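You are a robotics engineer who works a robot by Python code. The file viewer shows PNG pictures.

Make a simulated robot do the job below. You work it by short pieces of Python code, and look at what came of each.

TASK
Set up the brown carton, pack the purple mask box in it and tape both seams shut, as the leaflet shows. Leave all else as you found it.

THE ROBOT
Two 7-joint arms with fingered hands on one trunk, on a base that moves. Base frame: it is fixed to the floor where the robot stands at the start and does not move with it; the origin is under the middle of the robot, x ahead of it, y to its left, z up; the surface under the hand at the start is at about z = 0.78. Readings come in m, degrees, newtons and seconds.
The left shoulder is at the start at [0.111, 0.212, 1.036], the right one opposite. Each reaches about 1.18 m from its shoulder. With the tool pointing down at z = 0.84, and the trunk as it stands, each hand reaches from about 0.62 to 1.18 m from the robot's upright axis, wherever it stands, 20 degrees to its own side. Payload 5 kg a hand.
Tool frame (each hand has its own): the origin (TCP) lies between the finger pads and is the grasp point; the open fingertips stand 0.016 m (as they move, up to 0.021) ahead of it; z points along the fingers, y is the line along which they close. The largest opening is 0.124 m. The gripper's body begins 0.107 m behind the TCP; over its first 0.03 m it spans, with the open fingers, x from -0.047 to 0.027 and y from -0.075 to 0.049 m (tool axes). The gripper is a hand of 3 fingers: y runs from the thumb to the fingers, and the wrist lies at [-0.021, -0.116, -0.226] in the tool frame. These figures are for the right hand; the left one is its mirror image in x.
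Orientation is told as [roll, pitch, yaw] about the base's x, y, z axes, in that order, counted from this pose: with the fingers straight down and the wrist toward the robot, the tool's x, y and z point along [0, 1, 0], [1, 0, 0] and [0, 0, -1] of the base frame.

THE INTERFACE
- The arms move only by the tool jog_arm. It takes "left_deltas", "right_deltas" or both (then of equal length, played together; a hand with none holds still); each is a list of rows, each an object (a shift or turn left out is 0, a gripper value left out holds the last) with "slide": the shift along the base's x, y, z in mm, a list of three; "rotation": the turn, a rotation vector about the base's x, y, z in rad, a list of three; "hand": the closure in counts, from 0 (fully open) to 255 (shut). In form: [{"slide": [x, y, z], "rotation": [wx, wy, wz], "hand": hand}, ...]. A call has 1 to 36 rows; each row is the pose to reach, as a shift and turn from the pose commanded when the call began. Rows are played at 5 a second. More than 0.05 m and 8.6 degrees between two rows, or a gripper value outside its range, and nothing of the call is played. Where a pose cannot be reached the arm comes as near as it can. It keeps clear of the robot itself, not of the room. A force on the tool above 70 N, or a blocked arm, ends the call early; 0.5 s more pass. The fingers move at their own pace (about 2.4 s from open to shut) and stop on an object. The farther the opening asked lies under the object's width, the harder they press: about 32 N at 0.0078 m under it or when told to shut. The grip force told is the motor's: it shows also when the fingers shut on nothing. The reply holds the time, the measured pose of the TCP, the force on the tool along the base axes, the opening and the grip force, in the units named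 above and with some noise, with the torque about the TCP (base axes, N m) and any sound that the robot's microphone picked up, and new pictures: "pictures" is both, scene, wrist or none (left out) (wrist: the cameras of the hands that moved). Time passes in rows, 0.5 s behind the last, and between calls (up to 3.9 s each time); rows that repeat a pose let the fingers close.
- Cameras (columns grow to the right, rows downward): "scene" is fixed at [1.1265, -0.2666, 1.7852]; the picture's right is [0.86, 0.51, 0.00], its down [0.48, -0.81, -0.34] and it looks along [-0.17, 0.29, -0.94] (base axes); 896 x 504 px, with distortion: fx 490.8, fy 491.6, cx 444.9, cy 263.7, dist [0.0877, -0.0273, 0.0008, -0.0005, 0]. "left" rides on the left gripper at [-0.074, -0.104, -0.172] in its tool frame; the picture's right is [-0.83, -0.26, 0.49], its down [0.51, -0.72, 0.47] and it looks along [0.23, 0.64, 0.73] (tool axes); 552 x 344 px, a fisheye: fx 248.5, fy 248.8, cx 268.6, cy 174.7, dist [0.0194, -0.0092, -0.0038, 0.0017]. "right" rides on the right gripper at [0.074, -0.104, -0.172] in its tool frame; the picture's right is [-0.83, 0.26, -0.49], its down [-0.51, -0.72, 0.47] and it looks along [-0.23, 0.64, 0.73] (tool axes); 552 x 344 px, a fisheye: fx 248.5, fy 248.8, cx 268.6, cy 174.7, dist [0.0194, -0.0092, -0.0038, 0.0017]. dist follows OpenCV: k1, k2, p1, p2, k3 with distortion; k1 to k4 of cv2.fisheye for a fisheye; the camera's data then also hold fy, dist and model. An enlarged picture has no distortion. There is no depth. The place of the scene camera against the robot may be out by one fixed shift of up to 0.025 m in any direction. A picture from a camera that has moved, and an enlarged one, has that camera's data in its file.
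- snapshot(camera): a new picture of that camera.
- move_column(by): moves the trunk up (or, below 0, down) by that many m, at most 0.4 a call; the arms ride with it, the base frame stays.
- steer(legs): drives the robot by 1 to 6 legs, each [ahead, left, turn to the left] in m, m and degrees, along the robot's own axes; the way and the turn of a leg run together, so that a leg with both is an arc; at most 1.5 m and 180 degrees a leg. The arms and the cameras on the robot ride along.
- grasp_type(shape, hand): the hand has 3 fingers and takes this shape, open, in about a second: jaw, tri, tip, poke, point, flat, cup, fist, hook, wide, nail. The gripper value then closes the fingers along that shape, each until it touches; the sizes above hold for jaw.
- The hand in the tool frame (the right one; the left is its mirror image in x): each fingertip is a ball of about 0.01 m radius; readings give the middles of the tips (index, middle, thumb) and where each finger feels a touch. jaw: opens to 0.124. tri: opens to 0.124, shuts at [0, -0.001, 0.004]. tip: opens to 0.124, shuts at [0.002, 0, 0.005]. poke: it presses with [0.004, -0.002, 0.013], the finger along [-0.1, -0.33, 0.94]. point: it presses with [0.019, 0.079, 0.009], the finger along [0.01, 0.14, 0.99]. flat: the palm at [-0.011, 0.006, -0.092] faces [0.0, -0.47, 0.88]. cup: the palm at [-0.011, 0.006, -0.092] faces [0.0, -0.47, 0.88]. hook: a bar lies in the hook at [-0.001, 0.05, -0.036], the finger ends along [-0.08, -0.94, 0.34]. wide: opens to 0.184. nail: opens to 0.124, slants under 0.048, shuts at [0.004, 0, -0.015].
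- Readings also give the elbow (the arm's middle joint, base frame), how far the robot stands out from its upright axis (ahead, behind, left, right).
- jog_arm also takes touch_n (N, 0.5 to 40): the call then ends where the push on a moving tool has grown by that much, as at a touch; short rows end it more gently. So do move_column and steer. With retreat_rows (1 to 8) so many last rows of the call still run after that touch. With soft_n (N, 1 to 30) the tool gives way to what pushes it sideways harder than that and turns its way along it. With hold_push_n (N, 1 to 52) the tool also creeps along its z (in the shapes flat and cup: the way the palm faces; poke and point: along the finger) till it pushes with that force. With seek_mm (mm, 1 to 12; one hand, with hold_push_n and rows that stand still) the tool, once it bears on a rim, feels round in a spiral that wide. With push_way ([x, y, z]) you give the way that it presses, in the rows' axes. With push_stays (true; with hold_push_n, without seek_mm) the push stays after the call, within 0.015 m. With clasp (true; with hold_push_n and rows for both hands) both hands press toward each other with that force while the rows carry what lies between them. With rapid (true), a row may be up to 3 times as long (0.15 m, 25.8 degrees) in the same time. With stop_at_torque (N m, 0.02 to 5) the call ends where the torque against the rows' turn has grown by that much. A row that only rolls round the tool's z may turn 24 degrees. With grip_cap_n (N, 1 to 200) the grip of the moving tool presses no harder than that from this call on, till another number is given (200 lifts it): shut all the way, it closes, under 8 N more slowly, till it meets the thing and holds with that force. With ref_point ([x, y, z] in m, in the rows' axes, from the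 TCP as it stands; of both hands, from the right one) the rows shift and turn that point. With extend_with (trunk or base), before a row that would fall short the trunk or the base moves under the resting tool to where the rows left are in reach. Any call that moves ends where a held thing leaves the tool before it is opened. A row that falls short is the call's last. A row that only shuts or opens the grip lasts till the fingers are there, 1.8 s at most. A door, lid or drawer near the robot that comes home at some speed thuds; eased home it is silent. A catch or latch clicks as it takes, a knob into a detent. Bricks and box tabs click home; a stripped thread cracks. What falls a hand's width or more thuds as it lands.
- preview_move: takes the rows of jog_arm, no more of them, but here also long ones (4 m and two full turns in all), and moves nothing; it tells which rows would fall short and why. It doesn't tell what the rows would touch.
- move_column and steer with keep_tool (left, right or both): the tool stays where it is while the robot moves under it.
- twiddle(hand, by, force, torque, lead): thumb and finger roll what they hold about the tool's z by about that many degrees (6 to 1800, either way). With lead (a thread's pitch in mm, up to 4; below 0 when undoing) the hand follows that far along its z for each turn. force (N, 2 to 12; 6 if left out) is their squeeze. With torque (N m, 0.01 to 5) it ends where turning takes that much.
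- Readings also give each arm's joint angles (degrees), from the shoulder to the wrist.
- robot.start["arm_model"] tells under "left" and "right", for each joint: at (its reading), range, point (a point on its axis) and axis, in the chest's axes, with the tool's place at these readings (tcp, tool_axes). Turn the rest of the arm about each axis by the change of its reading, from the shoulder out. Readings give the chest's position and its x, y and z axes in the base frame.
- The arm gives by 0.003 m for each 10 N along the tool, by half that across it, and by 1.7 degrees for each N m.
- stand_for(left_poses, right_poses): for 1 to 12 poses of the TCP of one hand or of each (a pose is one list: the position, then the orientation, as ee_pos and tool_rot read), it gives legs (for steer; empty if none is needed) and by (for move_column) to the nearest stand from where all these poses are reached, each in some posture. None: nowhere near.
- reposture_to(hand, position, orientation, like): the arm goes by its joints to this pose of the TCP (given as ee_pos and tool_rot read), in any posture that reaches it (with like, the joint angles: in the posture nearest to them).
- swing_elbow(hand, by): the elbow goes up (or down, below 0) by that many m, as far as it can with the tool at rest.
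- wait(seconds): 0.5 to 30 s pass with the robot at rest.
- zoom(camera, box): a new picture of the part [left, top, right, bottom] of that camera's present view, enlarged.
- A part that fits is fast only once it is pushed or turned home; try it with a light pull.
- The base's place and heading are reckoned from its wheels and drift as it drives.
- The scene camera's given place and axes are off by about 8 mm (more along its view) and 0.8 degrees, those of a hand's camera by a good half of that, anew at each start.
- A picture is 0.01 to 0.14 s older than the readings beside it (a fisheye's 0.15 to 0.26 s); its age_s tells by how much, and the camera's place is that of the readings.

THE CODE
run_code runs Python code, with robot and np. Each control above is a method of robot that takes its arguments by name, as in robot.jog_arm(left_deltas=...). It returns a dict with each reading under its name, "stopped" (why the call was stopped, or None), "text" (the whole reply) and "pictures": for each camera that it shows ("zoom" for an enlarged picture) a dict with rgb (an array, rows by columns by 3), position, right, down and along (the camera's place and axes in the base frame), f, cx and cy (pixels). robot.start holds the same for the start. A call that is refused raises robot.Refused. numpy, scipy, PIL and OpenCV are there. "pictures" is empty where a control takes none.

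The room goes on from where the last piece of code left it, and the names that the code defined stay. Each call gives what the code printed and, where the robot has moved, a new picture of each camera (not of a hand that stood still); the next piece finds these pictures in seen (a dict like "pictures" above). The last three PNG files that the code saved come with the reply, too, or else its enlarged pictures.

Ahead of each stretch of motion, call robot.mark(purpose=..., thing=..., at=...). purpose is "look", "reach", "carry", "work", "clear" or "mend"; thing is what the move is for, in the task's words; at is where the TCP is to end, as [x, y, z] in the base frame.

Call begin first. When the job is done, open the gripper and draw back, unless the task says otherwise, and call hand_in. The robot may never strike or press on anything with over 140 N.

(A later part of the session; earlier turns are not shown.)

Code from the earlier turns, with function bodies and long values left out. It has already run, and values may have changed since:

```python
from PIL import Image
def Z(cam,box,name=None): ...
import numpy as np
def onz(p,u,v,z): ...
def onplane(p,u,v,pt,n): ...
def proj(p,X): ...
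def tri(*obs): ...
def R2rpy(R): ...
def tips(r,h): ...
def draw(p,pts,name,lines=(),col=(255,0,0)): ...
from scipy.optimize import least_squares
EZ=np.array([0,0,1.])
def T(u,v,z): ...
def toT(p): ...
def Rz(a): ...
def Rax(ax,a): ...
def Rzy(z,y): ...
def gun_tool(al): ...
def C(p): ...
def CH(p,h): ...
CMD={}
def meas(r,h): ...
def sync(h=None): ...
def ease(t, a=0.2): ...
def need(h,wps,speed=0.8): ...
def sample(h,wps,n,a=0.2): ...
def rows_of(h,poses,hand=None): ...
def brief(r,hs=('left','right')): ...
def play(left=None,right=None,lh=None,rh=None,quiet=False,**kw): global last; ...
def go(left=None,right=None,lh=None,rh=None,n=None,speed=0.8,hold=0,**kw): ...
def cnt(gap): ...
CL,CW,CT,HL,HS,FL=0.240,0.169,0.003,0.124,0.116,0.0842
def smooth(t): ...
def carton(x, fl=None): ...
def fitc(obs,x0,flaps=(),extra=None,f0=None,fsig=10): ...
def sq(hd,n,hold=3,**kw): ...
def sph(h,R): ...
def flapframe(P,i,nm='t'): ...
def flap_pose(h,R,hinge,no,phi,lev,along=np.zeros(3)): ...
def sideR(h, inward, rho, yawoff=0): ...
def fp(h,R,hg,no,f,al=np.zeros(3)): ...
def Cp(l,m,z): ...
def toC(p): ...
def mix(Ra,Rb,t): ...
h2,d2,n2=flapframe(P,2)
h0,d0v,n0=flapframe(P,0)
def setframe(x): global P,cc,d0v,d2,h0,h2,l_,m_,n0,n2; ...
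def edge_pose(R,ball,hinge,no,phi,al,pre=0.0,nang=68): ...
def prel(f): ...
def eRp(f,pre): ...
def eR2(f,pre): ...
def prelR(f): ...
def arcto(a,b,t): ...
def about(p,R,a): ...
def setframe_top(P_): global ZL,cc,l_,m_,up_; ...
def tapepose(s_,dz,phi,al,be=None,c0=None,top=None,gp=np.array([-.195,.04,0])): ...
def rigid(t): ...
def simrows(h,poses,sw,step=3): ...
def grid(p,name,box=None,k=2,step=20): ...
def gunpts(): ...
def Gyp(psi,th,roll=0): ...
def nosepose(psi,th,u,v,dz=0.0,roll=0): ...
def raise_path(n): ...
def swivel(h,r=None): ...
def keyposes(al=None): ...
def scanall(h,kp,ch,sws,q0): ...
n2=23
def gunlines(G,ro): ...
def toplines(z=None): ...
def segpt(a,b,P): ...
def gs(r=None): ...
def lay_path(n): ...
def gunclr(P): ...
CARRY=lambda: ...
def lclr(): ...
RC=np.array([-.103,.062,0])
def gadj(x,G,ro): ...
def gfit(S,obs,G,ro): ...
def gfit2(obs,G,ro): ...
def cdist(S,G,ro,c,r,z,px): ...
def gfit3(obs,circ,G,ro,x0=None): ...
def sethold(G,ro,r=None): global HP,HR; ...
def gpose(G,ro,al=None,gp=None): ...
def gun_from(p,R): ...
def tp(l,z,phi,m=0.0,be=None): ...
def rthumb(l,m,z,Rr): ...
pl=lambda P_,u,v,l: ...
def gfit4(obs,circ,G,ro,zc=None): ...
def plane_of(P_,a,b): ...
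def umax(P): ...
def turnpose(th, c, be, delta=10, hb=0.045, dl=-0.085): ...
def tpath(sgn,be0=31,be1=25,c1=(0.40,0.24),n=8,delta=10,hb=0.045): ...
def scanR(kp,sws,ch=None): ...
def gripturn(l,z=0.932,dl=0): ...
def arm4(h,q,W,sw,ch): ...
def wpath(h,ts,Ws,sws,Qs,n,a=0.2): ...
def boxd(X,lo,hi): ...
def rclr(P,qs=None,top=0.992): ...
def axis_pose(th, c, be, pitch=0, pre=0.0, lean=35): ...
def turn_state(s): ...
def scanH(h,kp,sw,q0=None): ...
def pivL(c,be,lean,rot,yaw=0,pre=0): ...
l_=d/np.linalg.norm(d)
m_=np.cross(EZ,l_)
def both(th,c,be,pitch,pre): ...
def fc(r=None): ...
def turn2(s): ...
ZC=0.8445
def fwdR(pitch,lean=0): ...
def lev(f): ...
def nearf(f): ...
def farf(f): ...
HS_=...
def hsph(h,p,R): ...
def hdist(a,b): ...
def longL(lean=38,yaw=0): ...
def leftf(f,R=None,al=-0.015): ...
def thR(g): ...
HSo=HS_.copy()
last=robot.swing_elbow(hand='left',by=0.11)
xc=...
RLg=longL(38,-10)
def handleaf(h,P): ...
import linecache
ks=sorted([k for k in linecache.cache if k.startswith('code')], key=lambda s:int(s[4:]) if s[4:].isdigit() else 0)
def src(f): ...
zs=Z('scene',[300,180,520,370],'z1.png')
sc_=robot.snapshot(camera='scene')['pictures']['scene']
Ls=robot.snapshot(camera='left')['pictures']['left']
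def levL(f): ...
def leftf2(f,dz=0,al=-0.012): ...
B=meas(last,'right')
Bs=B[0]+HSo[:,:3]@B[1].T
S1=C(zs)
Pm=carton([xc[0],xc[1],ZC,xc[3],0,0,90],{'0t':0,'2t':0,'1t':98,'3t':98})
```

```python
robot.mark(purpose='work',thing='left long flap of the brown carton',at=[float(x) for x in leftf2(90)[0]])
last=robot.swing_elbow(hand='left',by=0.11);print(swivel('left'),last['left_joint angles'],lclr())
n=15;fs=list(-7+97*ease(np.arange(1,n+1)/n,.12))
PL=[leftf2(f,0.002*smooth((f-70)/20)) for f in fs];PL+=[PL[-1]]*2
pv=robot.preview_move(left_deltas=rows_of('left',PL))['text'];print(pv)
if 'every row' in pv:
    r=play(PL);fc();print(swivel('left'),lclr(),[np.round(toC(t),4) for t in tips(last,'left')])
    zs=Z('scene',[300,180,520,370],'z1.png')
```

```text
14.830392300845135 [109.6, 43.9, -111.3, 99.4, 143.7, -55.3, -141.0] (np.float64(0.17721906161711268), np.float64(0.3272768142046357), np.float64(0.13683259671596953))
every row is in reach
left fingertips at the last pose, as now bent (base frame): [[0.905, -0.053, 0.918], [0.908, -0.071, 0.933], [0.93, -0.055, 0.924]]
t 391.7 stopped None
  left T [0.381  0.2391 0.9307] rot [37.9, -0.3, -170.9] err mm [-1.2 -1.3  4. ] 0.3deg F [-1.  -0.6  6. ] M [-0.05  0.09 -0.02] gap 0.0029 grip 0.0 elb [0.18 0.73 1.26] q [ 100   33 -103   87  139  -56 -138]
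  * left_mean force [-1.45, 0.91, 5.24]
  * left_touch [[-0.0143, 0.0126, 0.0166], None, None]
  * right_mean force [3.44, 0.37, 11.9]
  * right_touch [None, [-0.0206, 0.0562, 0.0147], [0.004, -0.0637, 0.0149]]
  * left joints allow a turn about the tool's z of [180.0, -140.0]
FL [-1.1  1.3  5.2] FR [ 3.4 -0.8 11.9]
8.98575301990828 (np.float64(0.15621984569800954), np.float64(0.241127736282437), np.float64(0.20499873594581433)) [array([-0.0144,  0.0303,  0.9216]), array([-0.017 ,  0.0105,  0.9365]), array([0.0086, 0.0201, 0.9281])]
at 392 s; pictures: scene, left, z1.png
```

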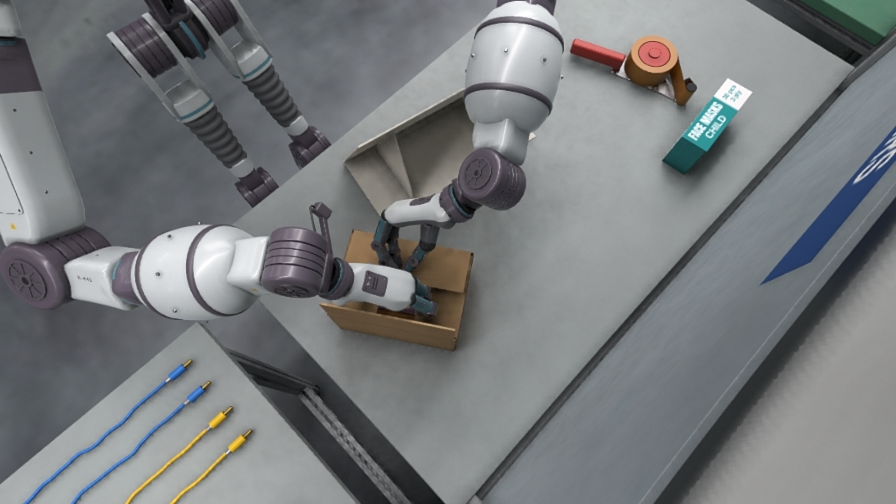

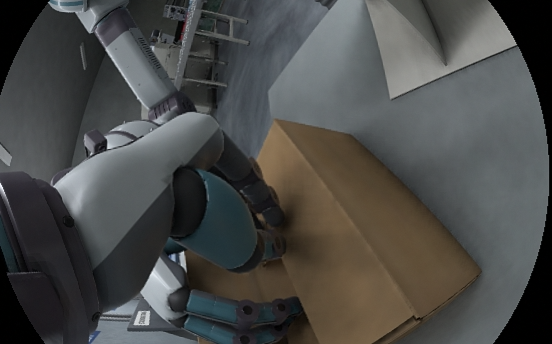

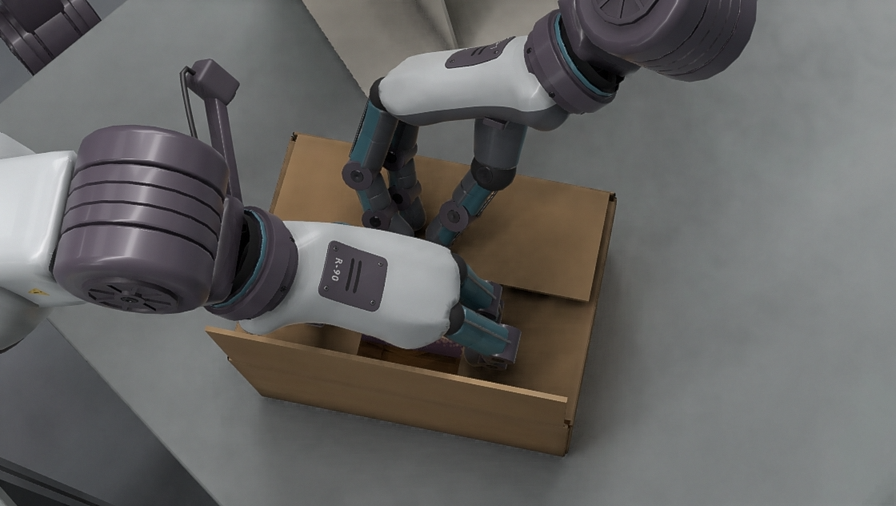

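```python
S1=C(zs)
obs=[(S1,'f0ta',206,328),(S1,'f0tb',567,398),(S1,'w0ba',262,395),(S1,'w0bb',564,455),(S1,'w2ta',616,195),(S1,'w2tb',293,134),(S1,'f2ta',589,302)]
xc,P_=fitc(obs,xc,flaps=('0t','2t'),f0={'2t':88},fsig=4,extra=lambda x,P:[(x[2]-.8445)/.001,x[4]/.2,x[5]/.2,(x[6]-89.6)/.5])
print([(n,np.round(proj(p,P_[n])-[u,v],1)) for p,n,u,v in obs])
setframe([xc[0],xc[1],ZC,xc[3]])
RlR=sideR('right',m_,42);midR=np.array([-.0155,.0112,.005]);ALR=0.082
def levR(f):
    f=max(f,0);a=FL-0.002-0.0105*np.radians(min(f,60));return a+(FL-0.001-a)*smooth((f-58)/32)
def rightf(f,dz=0):
    a=np.radians(f);fd=EZ*np.cos(a)-n0*np.sin(a);fo=n0*np.cos(a)+EZ*np.sin(a)
    return h0+ALR*l_+levR(f)*fd+(CT+0.0105)*fo-EZ*dz-RlR@midR,RlR
for f in(-7,0,20,40,60,75,90):
    A=hsph('right',*rightf(f));print(f,np.round(toC(A[3]),4),np.round(toC(A[0]),4),np.round(toC(A[5]),4),'hd %.3f'%hdist(CMD['left'],rightf(f)))
print(swivel('right'))
for sw in(-40,-15):
    print(sw);scanH('right',[('%d'%f,rightf(f)) for f in(-7,30,60,90)],sw)
print(toC(CMD['right'][0]))
```

```text
fit [ 0.3993  0.2172  0.8442 33.264   0.1095  0.0493 89.4811] {'0t': np.float64(1.0), '2t': np.float64(85.6)} rms 0.68
[('f0ta', array([-0.8, -0.6])), ('f0tb', array([0.5, 0.5])), ('w0ba', array([0.6, 1.5])), ('w0bb', array([-0.7,  1.2])), ('w2ta', array([-1.3, -2.1])), ('w2tb', array([ 1.2, -0.9])), ('f2ta', array([0.4, 0.4]))]
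-7 [ 0.0818 -0.1083  0.9861] [ 0.0818 -0.0901  1.0025] [ 0.0588 -0.0977  0.9983] hd 0.121
0 [ 0.0818 -0.0984  0.9884] [ 0.0818 -0.0802  1.0048] [ 0.0588 -0.0878  1.0006] hd 0.112
20 [ 0.0818 -0.0707  0.9846] [ 0.0818 -0.0525  1.001 ] [ 0.0588 -0.0601  0.9968] hd 0.086
40 [ 0.0818 -0.0471  0.9722] [ 0.0818 -0.0289  0.9886] [ 0.0588 -0.0365  0.9844] hd 0.061
60 [ 0.0818 -0.0298  0.9535] [ 0.0818 -0.0116  0.9699] [ 0.0588 -0.0193  0.9657] hd 0.042
75 [ 0.0818 -0.0133  0.9393] [0.0818 0.005  0.9557] [ 0.0588 -0.0027  0.9515] hd 0.024
90 [ 0.0818 -0.0017  0.9197] [0.0818 0.0165 0.9361] [0.0588 0.0089 0.9319] hd 0.016
-43.189211043307346
-40
   -7    [ 68  32 -39  74  93 -71   0] elb [ 0.09 -0.16  1.08] wr [ 0.51 -0.03  1.15] cam [0.46 0.07 1.18] clr 0.43 0.35
   30    [ 65  32 -39  81  90 -68   5] elb [ 0.08 -0.16  1.06] wr [0.48 0.01 1.15] cam [0.43 0.11 1.17] clr 0.40 0.31
   60    [ 63  31 -40  83  88 -65   6] elb [ 0.07 -0.15  1.05] wr [0.46 0.04 1.12] cam [0.42 0.13 1.15] clr 0.37 0.29
   90    [ 60  30 -42  84  86 -63   6] elb [ 0.06 -0.15  1.03] wr [0.45 0.06 1.09] cam [0.4  0.15 1.11] clr 0.34 0.28
-15
   -7    [ 83  41 -68  74 115 -55  -5] elb [ 0.11 -0.21  1.17] wr [ 0.51 -0.03  1.15] cam [0.46 0.07 1.18] clr 0.46 0.35
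   30    [ 81  41 -69  81 111 -51   1] elb [ 0.1  -0.22  1.16] wr [0.48 0.01 1.15] cam [0.43 0.11 1.17] clr 0.42 0.31
   60    [ 79  40 -69  83 108 -49   3] elb [ 0.1  -0.21  1.15] wr [0.46 0.04 1.12] cam [0.42 0.13 1.15] clr 0.39 0.29
   90    [ 76  39 -70  84 106 -46   4] elb [ 0.09 -0.2   1.13] wr [0.45 0.06 1.09] cam [0.4  0.15 1.11] clr 0.36 0.28
[-0.0067 -0.0327  0.9015]
at 392 s; pictures: none, as the robot has not moved
```

```python
ALR=0.088
pr0,Rr0=CMD['right'];pl0,Rl0=CMD['left'];sR=rightf(-7)
wr=[(Cp(0.003,-0.036,0.955),Rr0),(Cp(0.035,-0.047,1.018),mix(Rr0,RlR,.25)),(Cp(0.068,-0.088,1.024),mix(Rr0,RlR,.8)),sR]
n=max(13,need('right',wr));PR=sample('right',wr,n)
def flapd(q,op):
    H_=HS_.copy();H_[:,:3]=HS_[:,:3]*(1-op)+HSo[:,:3]*op
    X=np.array([toC(x) for x in q[0]+H_[:,:3]@q[1].T]);lo=np.array([-.1185,-.0875,.9]);hi=np.array([.1185,-.0825,.9907])
    return (np.linalg.norm(np.maximum(np.maximum(lo-X,X-hi),0),axis=1)-HS_[:,3]).min()
print(n,[round(min(flapd(q,0),flapd(q,max(0,1-(i-3)/9) if i>3 else 1)),3) for i,q in enumerate(PR)],[round(hdist(CMD['left'],q),3) for q in PR])
PL=[(pl0-EZ*0.0045*min(1,(i+1)/4),Rl0) for i in range(n)]
rh=[None]*2+[248]*(n-2)
pv=robot.preview_move(left_deltas=rows_of('left',PL),right_deltas=rows_of('right',PR,rh))['text'];print(pv)
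```

```text
13 [np.float64(0.009), np.float64(0.011), np.float64(0.014), np.float64(0.016), np.float64(0.015), np.float64(0.018), np.float64(0.014), np.float64(0.011), np.float64(0.011), np.float64(0.013), np.float64(0.01), np.float64(0.003), np.float64(0.002)] [np.float64(0.031), np.float64(0.028), np.float64(0.031), np.float64(0.049), np.float64(0.066), np.float64(0.074), np.float64(0.082), np.float64(0.093), np.float64(0.105), np.float64(0.115), np.float64(0.12), np.float64(0.122), np.float64(0.123)]
every row is in reach
left fingertips at the last pose, as now bent (base frame): [[0.905, -0.052, 0.913], [0.908, -0.072, 0.929], [0.93, -0.055, 0.92]]
right fingertips at the last pose, as now bent (base frame): [[1.083, -0.121, 1.003], [1.089, -0.139, 0.988], [0.98, -0.165, 0.997]]
at 392 s; pictures: scene
```

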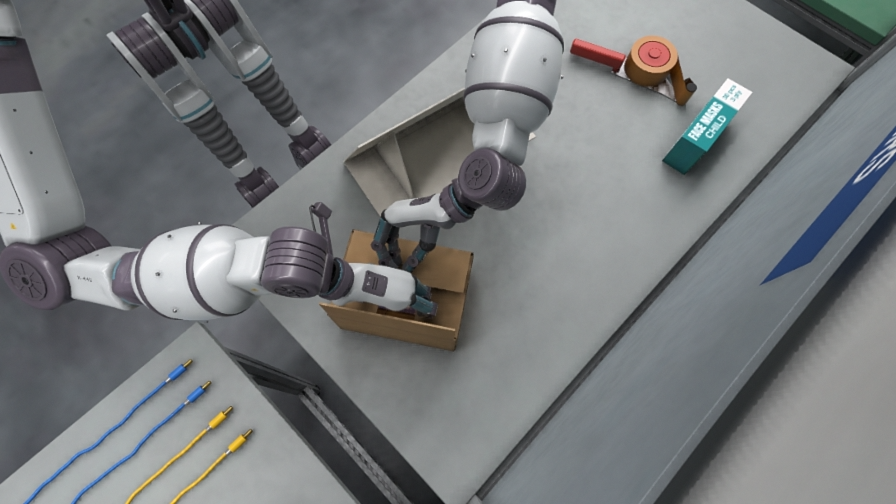

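```python
def levR(f):
    f=max(f,0);a=FL-0.0000-0.0105*np.radians(min(f,60));return a+(FL-0.001-a)*smooth((f-58)/32)
sR=rightf(-8);sR=(sR[0]+EZ*0.002,RlR)
wr[-1]=sR;PR=sample('right',wr,14);n=14
PL=[(pl0-EZ*0.0045*min(1,(i+1)/4),Rl0) for i in range(n)];rh=[None]*2+[248]*(n-2)
robot.mark(purpose='reach',thing='right long flap of the brown carton',at=[float(x) for x in sR[0]])
r=play(PL+[PL[-1]],PR+[PR[-1]],None,rh+[None]);fc();print(swivel('left'),lclr(),[np.round(toC(t),4) for h in('left','right') for t in tips(last,h)])
zs=Z('scene',[300,180,520,370],'z1.png')
```

```text
t 392.9 stopped stopped in row 4 (right hand): the held thing left the tool; the commanded pose is now the measured one
  left T [0.3801 0.2385 0.9309] rot [37.9, -0.2, -170.9] err mm [0. 0. 0.] 0.2deg F [-1.8  1.2  4.2] M [ 0.05  0.08 -0.03] gap 0.0024 grip 0.1 elb [0.18 0.73 1.26] q [ 100   33 -103   88  138  -56 -138]
  right T [0.4156 0.1875 0.9353] rot [3.0, -0.2, 18.6] err mm [0. 0. 0.] 0.0deg F [-0.3 -0.5  0.5] M [0.02 0.01 0.01] gap 0.0351 grip 32.1 elb [ 0.01 -0.17  1.  ] q [ 53  33 -36 108  46 -77  11]
  * left_touch [[-0.0142, 0.0122, 0.0171], None, None]
  * left joints allow a turn about the tool's z of [180.0, -140.0]
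  * right joints allow a turn about the tool's z of [70.0, -190.0]
  * stopped in row 4 (right hand) the held thing left the tool; the commanded pose is now the measured one
FL [-0.8  2.   4.2] FR [-0.5 -0.2  0.5]
8.736593963057318 (np.float64(0.15509643008747206), np.float64(0.23967685345069675), np.float64(0.2041191188780484)) [array([-0.0153,  0.034 ,  0.9218]), array([-0.0179,  0.0142,  0.9367]), array([0.0077, 0.0239, 0.9284]), array([ 0.011 , -0.0243,  0.9355]), array([ 0.022 , -0.0484,  0.9325]), array([-0.0062, -0.0313,  0.9396])]
at 393 s; pictures: scene, right, z1.png
```

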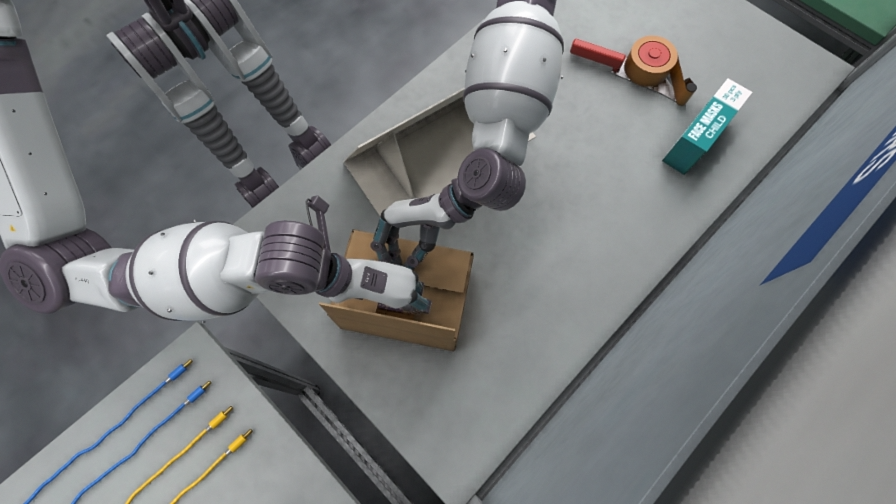

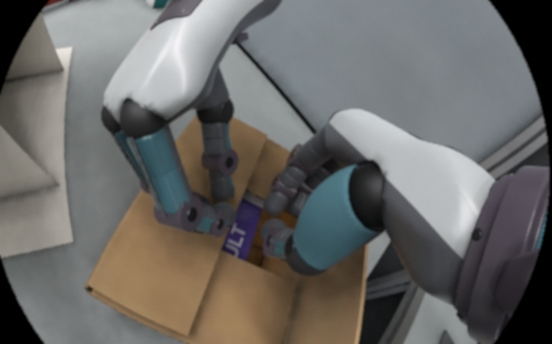

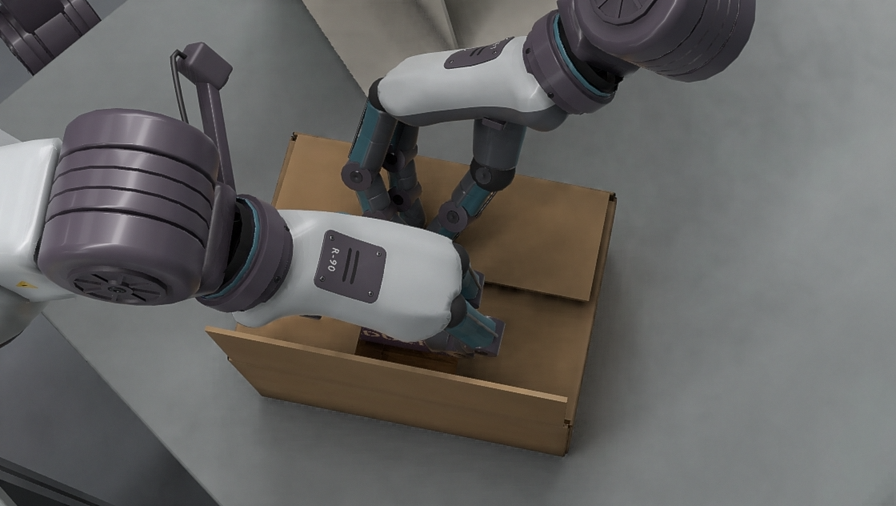

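```python
pr0,Rr0=CMD['right'];pl0,Rl0=CMD['left']
wr=[(Cp(0.012,-0.038,0.975),Rr0),(Cp(0.038,-0.049,1.018),mix(Rr0,RlR,.28)),(Cp(0.068,-0.088,1.024),mix(Rr0,RlR,.8)),sR]
n=12;PR=sample('right',wr,n)
print([round(flapd(q,0),3) for q in PR])
PL=[(pl0-EZ*0.008*min(1,(i+1)/4),Rl0) for i in range(n)]
r=play(PL+[PL[-1]],PR+[PR[-1]],None,248);fc();print(swivel('left'),lclr(),[np.round(toC(t),4) for h in('left','right') for t in tips(last,h)])
zs=Z('scene',[300,180,520,370],'z1.png')
```

```text
[np.float64(0.015), np.float64(0.014), np.float64(0.018), np.float64(0.015), np.float64(0.017), np.float64(0.014), np.float64(0.011), np.float64(0.011), np.float64(0.012), np.float64(0.011), np.float64(0.007), np.float64(0.005)]
t 397.8 stopped None
  left T [0.3815 0.2394 0.925 ] rot [38.2, -0.3, -171.0] err mm [1.4 1.  2.1] 0.4deg F [-0.2  0.8 12.7] M [-0.02  0.13  0.01] gap 0.0026 grip 0.0 elb [0.18 0.73 1.25] q [  99   33 -103   87  138  -57 -139]
  right T [0.5208 0.1738 1.0017] rot [42.1, 0.1, 19.0] err mm [ 1.6 -0.7 -2.4] 0.1deg F [-0.   0.9 -0.1] M [-0.02  0.   -0.02] gap 0.0035 grip 0.0 elb [ 0.1  -0.1   1.03] q [ 63  23 -22  73  80 -82  -2]
  * left_touch [[-0.0138, 0.0133, 0.0159], None, None]
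  * left joints allow a turn about the tool's z of [180.0, -140.0]
  * right joints allow a turn about the tool's z of [150.0, -70.0]
FL [ 0.3  0.8 12.7] FR [ 0.5  0.8 -0.1]
8.440786032097233 (np.float64(0.1493440527626988), np.float64(0.23528612970545149), np.float64(0.20603265205499954)) [array([-0.0141,  0.0329,  0.9162]), array([-0.0162,  0.0143,  0.9309]), array([0.0094, 0.0239, 0.9224]), array([ 0.0884, -0.0925,  1.0042]), array([ 0.0882, -0.1101,  0.9876]), array([ 0.0652, -0.1005,  0.9988])]
at 398 s; pictures: scene, right, left, z1.png
```

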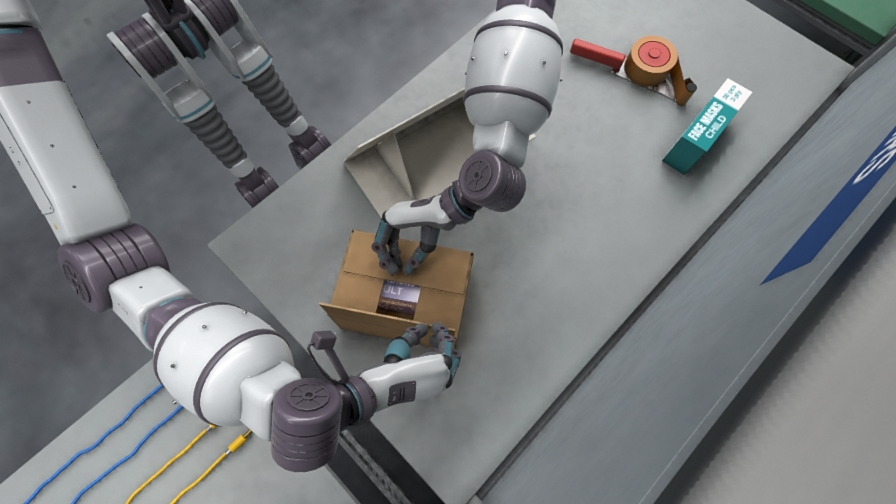

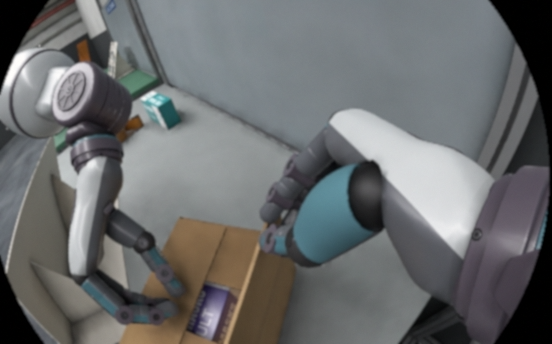

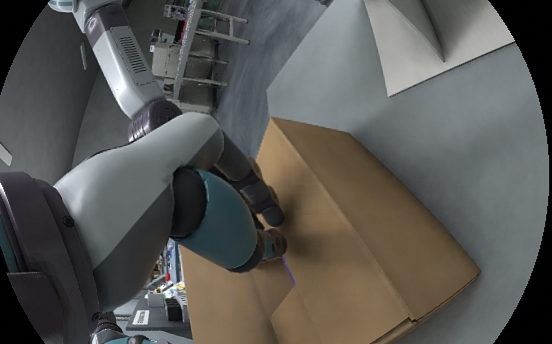

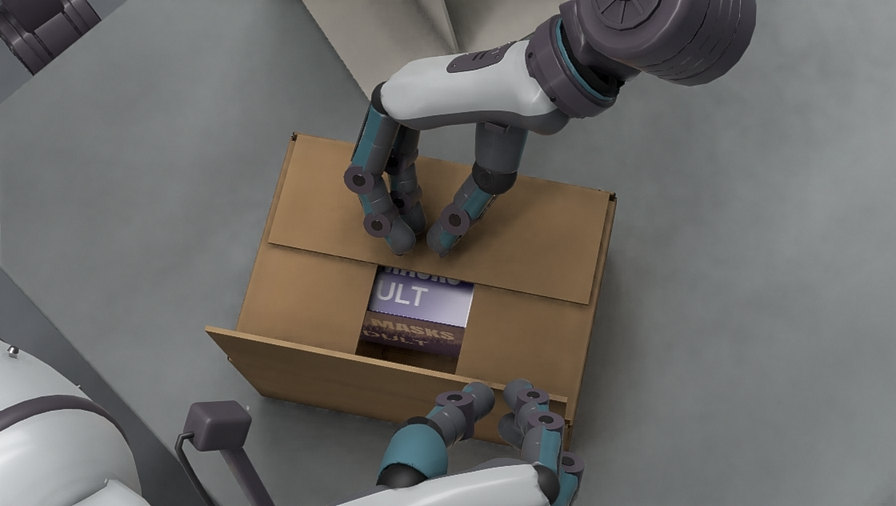

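```python
pl0,Rl0=CMD['left']
n=16;fs=list(-8+98*ease(np.arange(1,n+1)/n,.12))
PR=[rightf(f,-0.003*(1-smooth((f-30)/50))) for f in fs]
PL=[(pl0+EZ*0.003*smooth((f-65)/25),Rl0) for f in fs]
print(min(hdist(a,b) for a,b in zip(PL,PR)))
robot.mark(purpose='work',thing='right long flap of the brown carton',at=[float(x) for x in PR[-1][0]])
pv=robot.preview_move(left_deltas=rows_of('left',PL),right_deltas=rows_of('right',PR))['text'];print(pv)
if 'every row' in pv:
    r=play(PL+[PL[-1]]*2,PR+[PR[-1]]*2);fc();print(swivel('left'),lclr(),[np.round(toC(t),4) for h in('left','right') for t in tips(last,h)])
    zs=Z('scene',[300,180,520,370],'z1.png')
```

```text
0.018544854167753796
every row is in reach
left fingertips at the last pose, as now bent (base frame): [[0.904, -0.053, 0.914], [0.908, -0.072, 0.928], [0.93, -0.055, 0.919]]
right fingertips at the last pose, as now bent (base frame): [[1.007, -0.035, 0.933], [1.013, -0.052, 0.917], [0.986, -0.05, 0.928]]
t 401.9 stopped None
  left T [0.3816 0.2377 0.9258] rot [37.9, -0.2, -170.9] err mm [ 1.5 -0.7 -0.1] 0.2deg F [1.3 2.5 5.3] M [-0.    0.05 -0.04] gap 0.0026 grip 0.0 elb [0.18 0.73 1.25] q [ 100   33 -103   87  138  -57 -138]
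  right T [0.4612 0.2669 0.9333] rot [42.0, -0.1, 19.1] err mm [ 1.4  1.8 -0.8] 0.2deg F [-1.1  0.3  3. ] M [-0.   -0.07  0.01] gap 0.0029 grip 0.1 elb [ 0.05 -0.07  0.98] q [ 54  20 -25  83  74 -75   4]
  * left_mean force [0.98, 1.45, 4.29]
  * left_touch [[-0.0139, 0.0124, 0.0162], None, None]
  * right_mean force [-0.13, -0.5, 3.42]
  * right_touch [None, [-0.022, 0.0158, 0.0127], None]
  * left joints allow a turn about the tool's z of [180.0, -140.0]
  * right joints allow a turn about the tool's z of [170.0, -90.0]
FL [1.4 1.1 4.3] FR [-0.3 -0.4  3.4]
8.330491080617028 (np.float64(0.15055062682317766), np.float64(0.23530321975486204), np.float64(0.2057509199701242)) [array([-0.0153,  0.0332,  0.9161]), array([-0.0171,  0.0128,  0.9316]), array([0.0085, 0.0224, 0.9233]), array([0.0895, 0.018 , 0.9358]), array([ 0.091 , -0.0002,  0.9187]), array([0.0664, 0.01  , 0.9304])]
at 402 s; pictures: scene, right, z1.png
```

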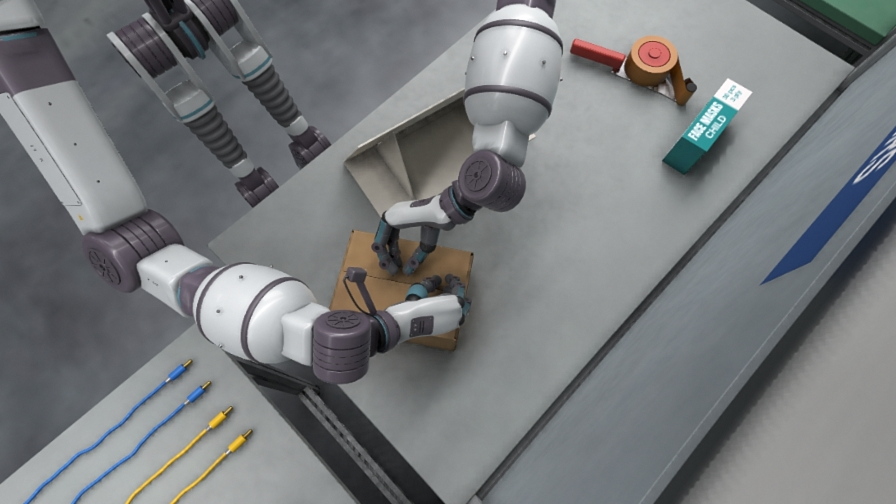

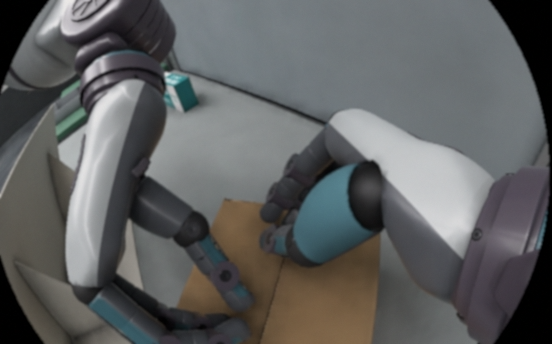

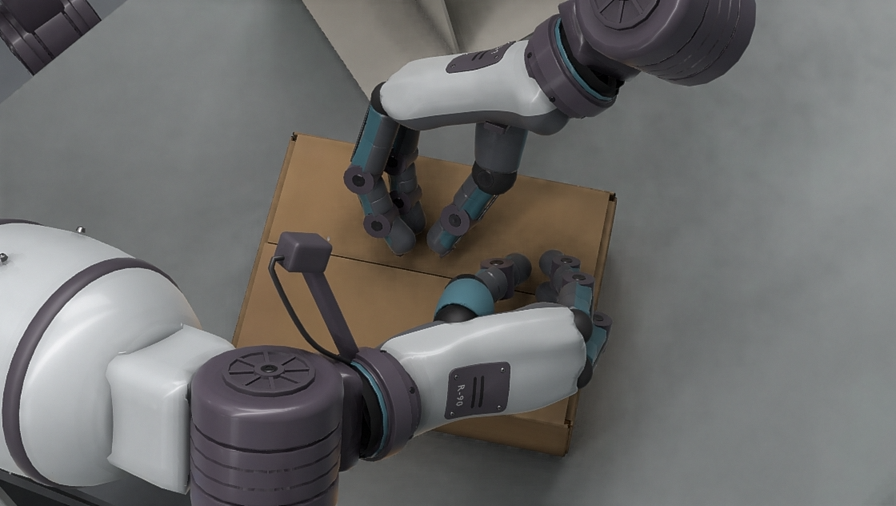

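```python
S1=C(zs)
print([np.round(toC(onz(S1,u,v,0.907)),4) for u,v in((268,242),(340,256),(440,276),(528,293))])
zr=Z('right',[220,170,360,310],'a.png')
zg=Z('scene',[570,0,730,120],'b.png')
zc_=Z('scene',[410,255,480,315],'c.png')
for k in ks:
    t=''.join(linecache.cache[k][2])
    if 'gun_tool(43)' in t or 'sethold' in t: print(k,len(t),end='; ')
```

```text
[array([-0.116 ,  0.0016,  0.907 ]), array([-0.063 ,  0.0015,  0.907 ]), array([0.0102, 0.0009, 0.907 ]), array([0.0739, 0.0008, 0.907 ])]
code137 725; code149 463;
at 402 s; pictures: a.png, b.png, c.png
```

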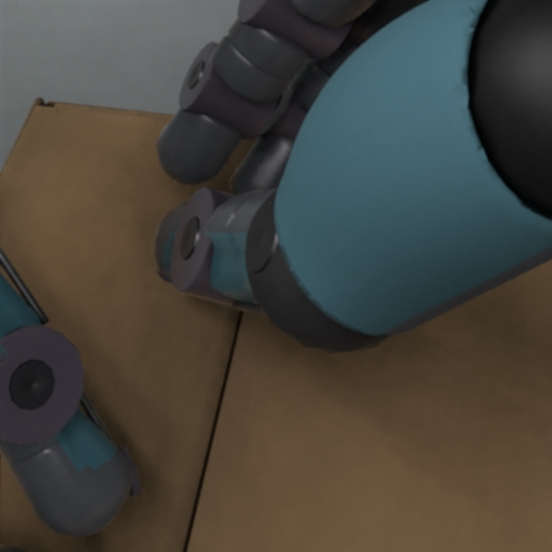

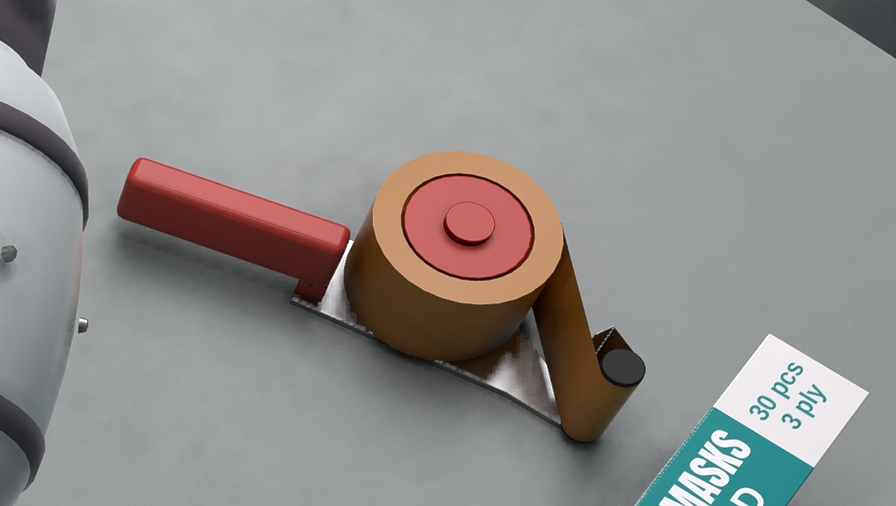

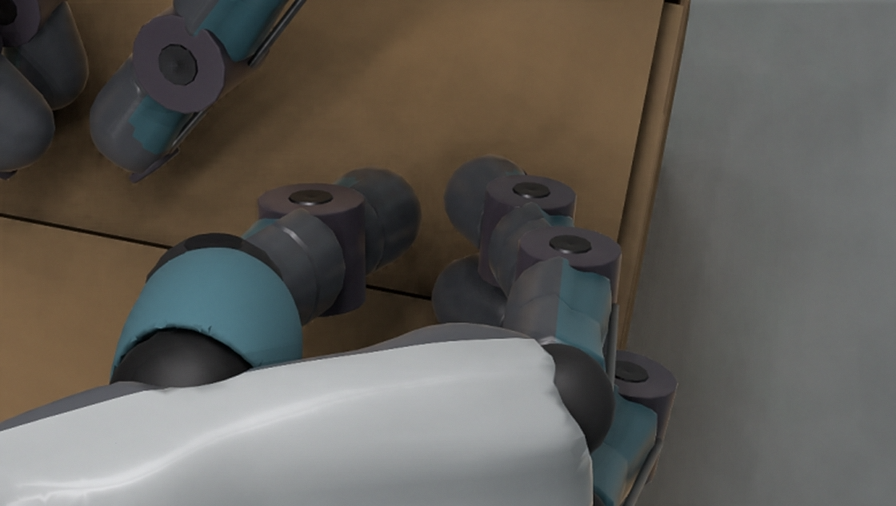

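```python
import cv2
def gunpose(zg,name='b.png'):
    Sg=C(zg);im=zg['rgb'].astype(int)
    red=((im[...,0]>130)&(im[...,0]-im[...,1]>70)&(abs(im[...,1]-im[...,2])<22)).astype(np.uint8)
    red=cv2.morphologyEx(red,cv2.MORPH_CLOSE,np.ones((5,5),np.uint8));nl,lab,st,ce=cv2.connectedComponentsWithStats(red)
    k=min([i for i in range(1,nl) if st[i,4]>2000],key=lambda i:np.hypot(*(ce[i]-[468,225])))
    cn=max(cv2.findContours((lab==k).astype(np.uint8),cv2.RETR_EXTERNAL,cv2.CHAIN_APPROX_NONE)[0],key=len)[:,0]
    rim=np.array([onz(Sg,u,v,0.8325) for u,v in cn[::4]])
    f=least_squares(lambda x:np.hypot(rim[:,0]-x[0],rim[:,1]-x[1])-x[2],[1.13,.73,.04],loss='soft_l1',f_scale=.001)
    return Sg,f.x
Sg,fx=gunpose(zg);print(fx)
rim=np.array([onz(Sg,*p,0.8325) for p in[(372,212),(455,151),(563,240),(478,303),(400,270),(535,183)]])
f=least_squares(lambda x:np.hypot(rim[:,0]-x[0],rim[:,1]-x[1])-x[2],[1.13,.73,.054]);print(f.x,np.round(f.fun,4))
rl=onz(Sg,624,367,0.8335);d=rl[:2]-fx[:2];hd_=np.degrees(np.arctan2(d[1],d[0]))+31.05;print(rl,np.linalg.norm(d),hd_)
a,b=onz(Sg,141,159,0.824),onz(Sg,349,229,0.824);print('handle dir',np.degrees(np.arctan2(*(b-a)[[1,0]])))
G1=Rz(hd_);rollc=np.array([fx[0],fx[1],0.8085]);ro1=rollc-G1@RC
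draw(Sg,[],'b.png',gunlines(G1,ro1))
HR=gun_tool(43).T;HP=gun_tool(43).T@(-np.array([-.1065,.062,.005]))
pk=gpose(G1,ro1);print(toT(pk[0]),R2rpy(pk[1]))
ZA=0.9065
KP=[('pick',pk),('c1',gpose(Gyp(40,45,0),T(0.48,0.96,0.875))),('c2',gpose(Gyp(85,82,4),T(0.47,0.76,0.96))),('c3',gpose(Gyp(103,90,8),T(0.43,0.48,1.02))),('over',tp(-.11,0.99,277,m=.02)),('nw0',tp(-.147,ZA-.057,277)),('nw1',tp(-.135,ZA,277)),('t0',tp(-.11,ZA+.011,300)),('t1',tp(.018,ZA+.011,300)),('t2',tp(.115,ZA+.011,338)),('fw',tp(.135,ZA-.056,338)),('cut',tp(.135,ZA-.056,311))]
for sw in(0,20):print(sw);scanH('left',KP,sw,[60,30,-60,80,60,-60,30])
print(robot.start['arm_model']['left']['range'],umax([k[1] for k in KP]))
```

```text
[1.1326 0.726  0.0354]
[1.1326 0.7263 0.0533] [ 0.0007 -0.      0.0006  0.0001 -0.0008 -0.0006]
[1.2445 0.6791 0.8335] 0.12141055808885043 8.3302676470901
handle dir 6.863351263916943
[0.3947 1.0472 0.8135] [ 43.       0.     -81.6697]
0
   pick  [  31   69  -26   62  134  -41 -136] elb [-0.16  0.94  1.15] wr [0.22 1.1  0.99] cam [0.2  1.08 0.89] clr 0.35 0.35
   c1    [ 64  77 -53  75 113 -56 -50] elb [-0.12  0.96  1.25] wr [0.31 1.03 1.18] cam [0.26 0.94 1.13] clr 0.33 0.25
   c2    [ 70  82 -58  99 103 -39  32] elb [-0.14  0.97  1.28] wr [0.29 0.88 1.24] cam [0.32 0.78 1.26] clr 0.25 0.13
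   c3    [101  70 -88 129  47 -51 120] elb [-0.04  0.94  1.3 ] wr [0.22 0.58 1.29] cam [0.28 0.49 1.32] clr 0.25 0.16
   over  [103  25 -97 137  29 -95 164] elb [0.21 0.67 1.28] wr [0.07 0.25 1.25] cam [0.14 0.17 1.29] clr 0.24 0.17
   nw0   [  94   18 -109  129   14  -93  171] elb [0.21 0.61 1.2 ] wr [0.05 0.21 1.11] cam [0.12 0.13 1.15] clr 0.14 0.16
   nw1   [  98   20 -104  132   20  -94  169] elb [0.22 0.63 1.23] wr [0.06 0.22 1.17] cam [0.13 0.14 1.2 ] clr 0.17 0.16
   t0    [100  34 -97 127  42 -68 163] elb [0.18 0.73 1.26] wr [0.18 0.29 1.22] cam [0.26 0.22 1.24] clr 0.18 0.13
   t1    [100  41 -93 116  50 -58 147] elb [0.15 0.78 1.26] wr [0.29 0.36 1.22] cam [0.37 0.29 1.24] clr 0.19 0.17
   t2    [ 97  37 -89  73 117 -55  97] elb [0.16 0.76 1.24] wr [0.53 0.52 1.17] cam [0.61 0.45 1.18] clr 0.18 0.31
   fw    [ 92  34 -89  66 118 -55  90] elb [0.16 0.74 1.21] wr [0.54 0.53 1.11] cam [0.63 0.47 1.11] clr 0.13 0.30
   cut   [ 94  41 -91  92  75 -44 118] elb [0.14 0.78 1.23] wr [0.43 0.46 1.15] cam [0.52 0.39 1.17] clr 0.15 0.22
20
   pick  [  55   76  -66   62  163  -35 -151] elb [-0.13  0.96  1.21] wr [0.22 1.1  0.99] cam [0.2  1.08 0.89] clr 0.36 0.35
   c1    [ 120   78 -124   75  134  -46  -59] elb [-0.1   0.96  1.33] wr [0.31 1.03 1.18] cam [0.26 0.94 1.13] clr 0.33 0.25
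   c2    [ 153   77 -153   99  126  -25   20] elb [-0.12  0.96  1.39] wr [0.29 0.88 1.24] cam [0.32 0.78 1.26] clr 0.25 0.13
   c3    [ 143   63 -136  129   41  -37  140] elb [-0.03  0.92  1.44] wr [0.22 0.58 1.29] cam [0.28 0.49 1.32] clr 0.25 0.16
   over  [ 122   21 -113  137   35  -85 -180] elb [0.21 0.63 1.42] wr [0.07 0.25 1.25] cam [0.14 0.17 1.29] clr 0.25 0.17
   nw0   [ 110   10 -123  129   21  -87 -171] elb [0.24 0.55 1.32] wr [0.05 0.21 1.11] cam [0.12 0.13 1.15] clr 0.16 0.16
   nw1   [ 115   14 -119  132   27  -87 -174] elb [0.23 0.58 1.36] wr [0.06 0.22 1.17] cam [0.13 0.14 1.2 ] clr 0.20 0.16
   t0    [ 120   29 -117  127   42  -56  179] elb [0.19 0.7  1.39] wr [0.18 0.29 1.22] cam [0.26 0.22 1.24] clr 0.18 0.13
   t1    [ 120   36 -118  116   50  -44  161] elb [0.16 0.75 1.39] wr [0.29 0.36 1.22] cam [0.37 0.29 1.24] clr 0.19 0.17
   t2    [ 111   35 -114   73  139  -46   87] elb [0.18 0.74 1.33] wr [0.53 0.52 1.17] cam [0.61 0.45 1.18] clr 0.22 0.31
   fw    [ 104   32 -113   66  141  -46   80] elb [0.19 0.72 1.28] wr [0.54 0.53 1.11] cam [0.63 0.47 1.11] clr 0.18 0.30
   cut   [ 112   38 -116   92   85  -30  123] elb [0.16 0.76 1.33] wr [0.43 0.46 1.15] cam [0.52 0.39 1.17] clr 0.19 0.22
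[[-66.0, 170.0], [-23.0, 147.0], [-147.0, 147.0], [2.0, 144.0], [-164.0, 164.0], [-115.0, 115.0], [-172.0, 172.0]] 0.7396667117939668
at 402 s; pictures: b.png
```

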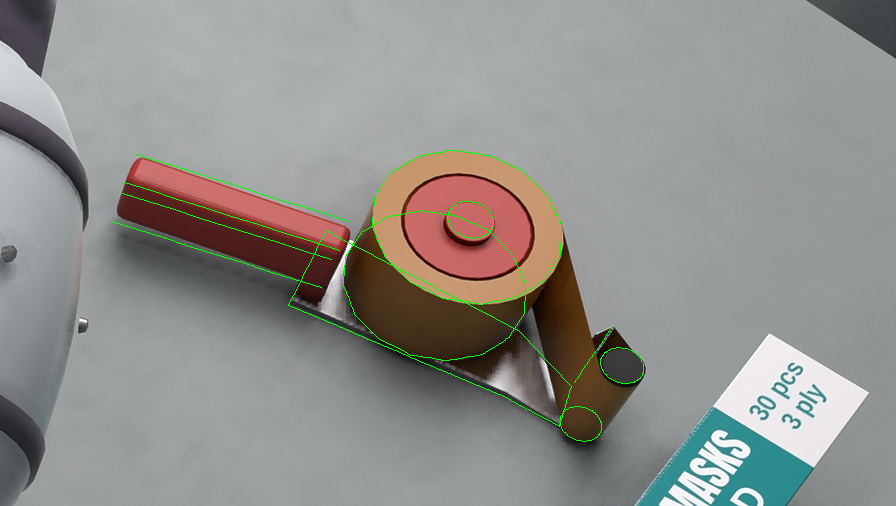

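```python
GAMc=8;hd_=7.8;G1=Rz(hd_);ro1=rollc-G1@RC
Rh=Rz(GAMc)@gun_tool(43);HR=Rh.T;HP=Rh.T@(-(RC+Rz(GAMc)@np.array([-.0035,0,.005])))
pk=gpose(G1,ro1)
KP=[('pick',pk),('c1',gpose(Gyp(40,45,0),T(0.48,0.96,0.875))),('c2',gpose(Gyp(85,82,4),T(0.47,0.76,0.96))),('c3',gpose(Gyp(103,90,8),T(0.43,0.48,1.02))),('over',tp(-.11,0.99,279,m=.02)),('nw0',tp(-.147,ZA-.057,279)),('nw1',tp(-.135,ZA,279)),('t0',tp(-.11,ZA+.011,298)),('t1',tp(.018,ZA+.011,298)),('t2',tp(.115,ZA+.011,338)),('fw',tp(.135,ZA-.056,338)),('cut',tp(.135,ZA-.056,311))]
for sw in(0,12):print(sw);scanH('left',KP,sw,[60,30,-60,80,60,-60,30])
p0,R0=CMD['left']
Wl=[(p0+EZ*0.035+0.006*m_,R0),(Cp(0.03,0.12,1.04),mix(R0,pk[1],.08)),(T(0.47,0.58,1.075),mix(R0,pk[1],.42)),(T(0.43,0.90,1.02),mix(R0,pk[1],.85)),(pk[0]+EZ*0.075-0.01*G1[:,0],pk[1]),(pk[0]+EZ*0.045,pk[1])]
print(need('left',Wl));PL=sample('left',Wl,28);print(handleaf('left',PL),min(hdist(q,CMD['right']) for q in PL));simrows('left',PL,0,step=3)
print(robot.preview_move(left_deltas=rows_of('left',PL))['text'])
```

```text
0
   pick  [  26   70  -22   68  129  -32 -125] elb [-0.18  0.94  1.15] wr [0.22 1.08 0.99] cam [0.19 1.05 0.89] clr 0.34 0.33
   c1    [ 69  77 -58  77 104 -57 -38] elb [-0.11  0.96  1.25] wr [0.32 1.01 1.19] cam [0.28 0.92 1.14] clr 0.32 0.25
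   c2    [ 83  80 -69  96 105 -47  36] elb [-0.12  0.97  1.29] wr [0.31 0.88 1.25] cam [0.35 0.78 1.27] clr 0.26 0.13
   c3    [104  70 -88 126  59 -50 117] elb [-0.04  0.94  1.31] wr [0.24 0.59 1.3 ] cam [0.31 0.51 1.33] clr 0.26 0.17
   over  [104  29 -95 136  37 -86 166] elb [0.2  0.7  1.29] wr [0.1  0.27 1.27] cam [0.17 0.19 1.3 ] clr 0.25 0.17
   nw0   [  95   22 -107  129   21  -84  174] elb [0.21 0.65 1.21] wr [0.08 0.23 1.13] cam [0.15 0.15 1.16] clr 0.14 0.15
   nw1   [  99   24 -102  132   27  -85  171] elb [0.21 0.66 1.24] wr [0.09 0.23 1.19] cam [0.16 0.16 1.22] clr 0.18 0.15
   t0    [100  35 -96 126  47 -64 163] elb [0.17 0.74 1.26] wr [0.19 0.3  1.22] cam [0.27 0.23 1.24] clr 0.18 0.13
   t1    [100  41 -93 114  57 -55 145] elb [0.15 0.79 1.27] wr [0.3  0.37 1.22] cam [0.38 0.3  1.24] clr 0.19 0.17
   t2    [ 96  36 -89  68 125 -60  94] elb [0.17 0.75 1.24] wr [0.55 0.53 1.16] cam [0.63 0.47 1.16] clr 0.17 0.31
   fw    [ 91  32 -89  60 126 -60  87] elb [0.17 0.72 1.2 ] wr [0.56 0.55 1.09] cam [0.65 0.48 1.09] clr 0.13 0.31
   cut   [ 94  40 -91  88  87 -45 112] elb [0.14 0.78 1.23] wr [0.45 0.47 1.15] cam [0.54 0.4  1.16] clr 0.15 0.24
12
   pick  [  37   75  -43   68  147  -27 -136] elb [-0.16  0.96  1.19] wr [0.22 1.08 0.99] cam [0.19 1.05 0.89] clr 0.34 0.33
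   c1    [ 103   79 -100   77  115  -50  -42] elb [-0.1   0.96  1.3 ] wr [0.32 1.01 1.19] cam [0.28 0.92 1.14] clr 0.32 0.25
   c2    [ 131   79 -126   96  116  -38   31] elb [-0.11  0.96  1.35] wr [0.31 0.88 1.25] cam [0.35 0.78 1.27] clr 0.26 0.13
   c3    [ 131   67 -120  126   58  -41  125] elb [-0.03  0.93  1.39] wr [0.24 0.59 1.3 ] cam [0.31 0.51 1.33] clr 0.26 0.17
   over  [ 116   27 -106  136   40  -79  175] elb [0.2  0.68 1.38] wr [0.1  0.27 1.27] cam [0.17 0.19 1.3 ] clr 0.25 0.17
   nw0   [ 106   18 -116  129   24  -80 -176] elb [0.23 0.62 1.29] wr [0.08 0.23 1.13] cam [0.15 0.15 1.16] clr 0.15 0.15
   nw1   [ 110   21 -112  132   30  -80 -179] elb [0.22 0.63 1.32] wr [0.09 0.23 1.19] cam [0.16 0.16 1.22] clr 0.19 0.15
   t0    [ 112   33 -109  126   47  -55  172] elb [0.19 0.73 1.34] wr [0.19 0.3  1.22] cam [0.27 0.23 1.24] clr 0.18 0.13
   t1    [ 112   39 -108  114   58  -46  153] elb [0.16 0.77 1.34] wr [0.3  0.37 1.22] cam [0.38 0.3  1.24] clr 0.19 0.17
   t2    [ 104   35 -104   68  138  -55   89] elb [0.18 0.74 1.28] wr [0.55 0.53 1.16] cam [0.63 0.47 1.16] clr 0.20 0.31
   fw    [  98   32 -103   60  139  -56   82] elb [0.18 0.72 1.24] wr [0.56 0.55 1.09] cam [0.65 0.48 1.09] clr 0.15 0.31
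   cut   [ 105   39 -106   88   96  -36  111] elb [0.16 0.77 1.29] wr [0.45 0.47 1.15] cam [0.54 0.4  1.16] clr 0.18 0.24
36
0.08345132037538548 0.018386421190409785
0 [  93   34  -93   88  129  -61 -133] tcp [0.38 0.24 0.93] wrist [0.44 0.4  1.12] elb [0.17 0.73 1.22] clr 0.13 0.20
3 [  97   38  -92   93  130  -61 -128] tcp [0.37 0.26 0.98] wrist [0.43 0.41 1.17] elb [0.16 0.76 1.24] clr 0.17 0.19
6 [ 100   52  -89  103  130  -59 -122] tcp [0.36 0.36 1.05] wrist [0.38 0.52 1.24] elb [0.09 0.85 1.28] clr 0.21 0.15
9 [ 100   60  -87   98  131  -57 -119] tcp [0.43 0.48 1.07] wrist [0.4  0.64 1.26] elb [0.04 0.89 1.29] clr 0.22 0.18
12 [  99   67  -85   93  129  -54 -116] tcp [0.47 0.6  1.07] wrist [0.4  0.75 1.26] elb [-0.01  0.92  1.29] clr 0.23 0.19
15 [  89   76  -76   93  126  -48 -111] tcp [0.46 0.73 1.06] wrist [0.34 0.86 1.25] elb [-0.09  0.96  1.28] clr 0.25 0.16
18 [  56   82  -45   91  121  -42 -107] tcp [0.44 0.86 1.03] wrist [0.29 0.95 1.21] elb [-0.15  0.97  1.27] clr 0.28 0.20
21 [  19   80   -9   84  121  -38 -110] tcp [0.41 0.98 0.97] wrist [0.24 1.04 1.16] elb [-0.2   0.97  1.23] clr 0.34 0.28
24 [  15   75   -9   76  123  -33 -115] tcp [0.39 1.04 0.89] wrist [0.21 1.07 1.07] elb [-0.2   0.96  1.19] clr 0.36 0.33
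27 [  22   73  -17   72  125  -33 -119] tcp [0.39 1.05 0.86] wrist [0.22 1.08 1.04] elb [-0.19  0.95  1.17] clr 0.35 0.33
every row is in reach
left fingertips at the last pose, as now bent (base frame): [[1.131, 0.713, 0.845], [1.148, 0.719, 0.862], [1.13, 0.738, 0.852]]
at 402 s; pictures: scene
```

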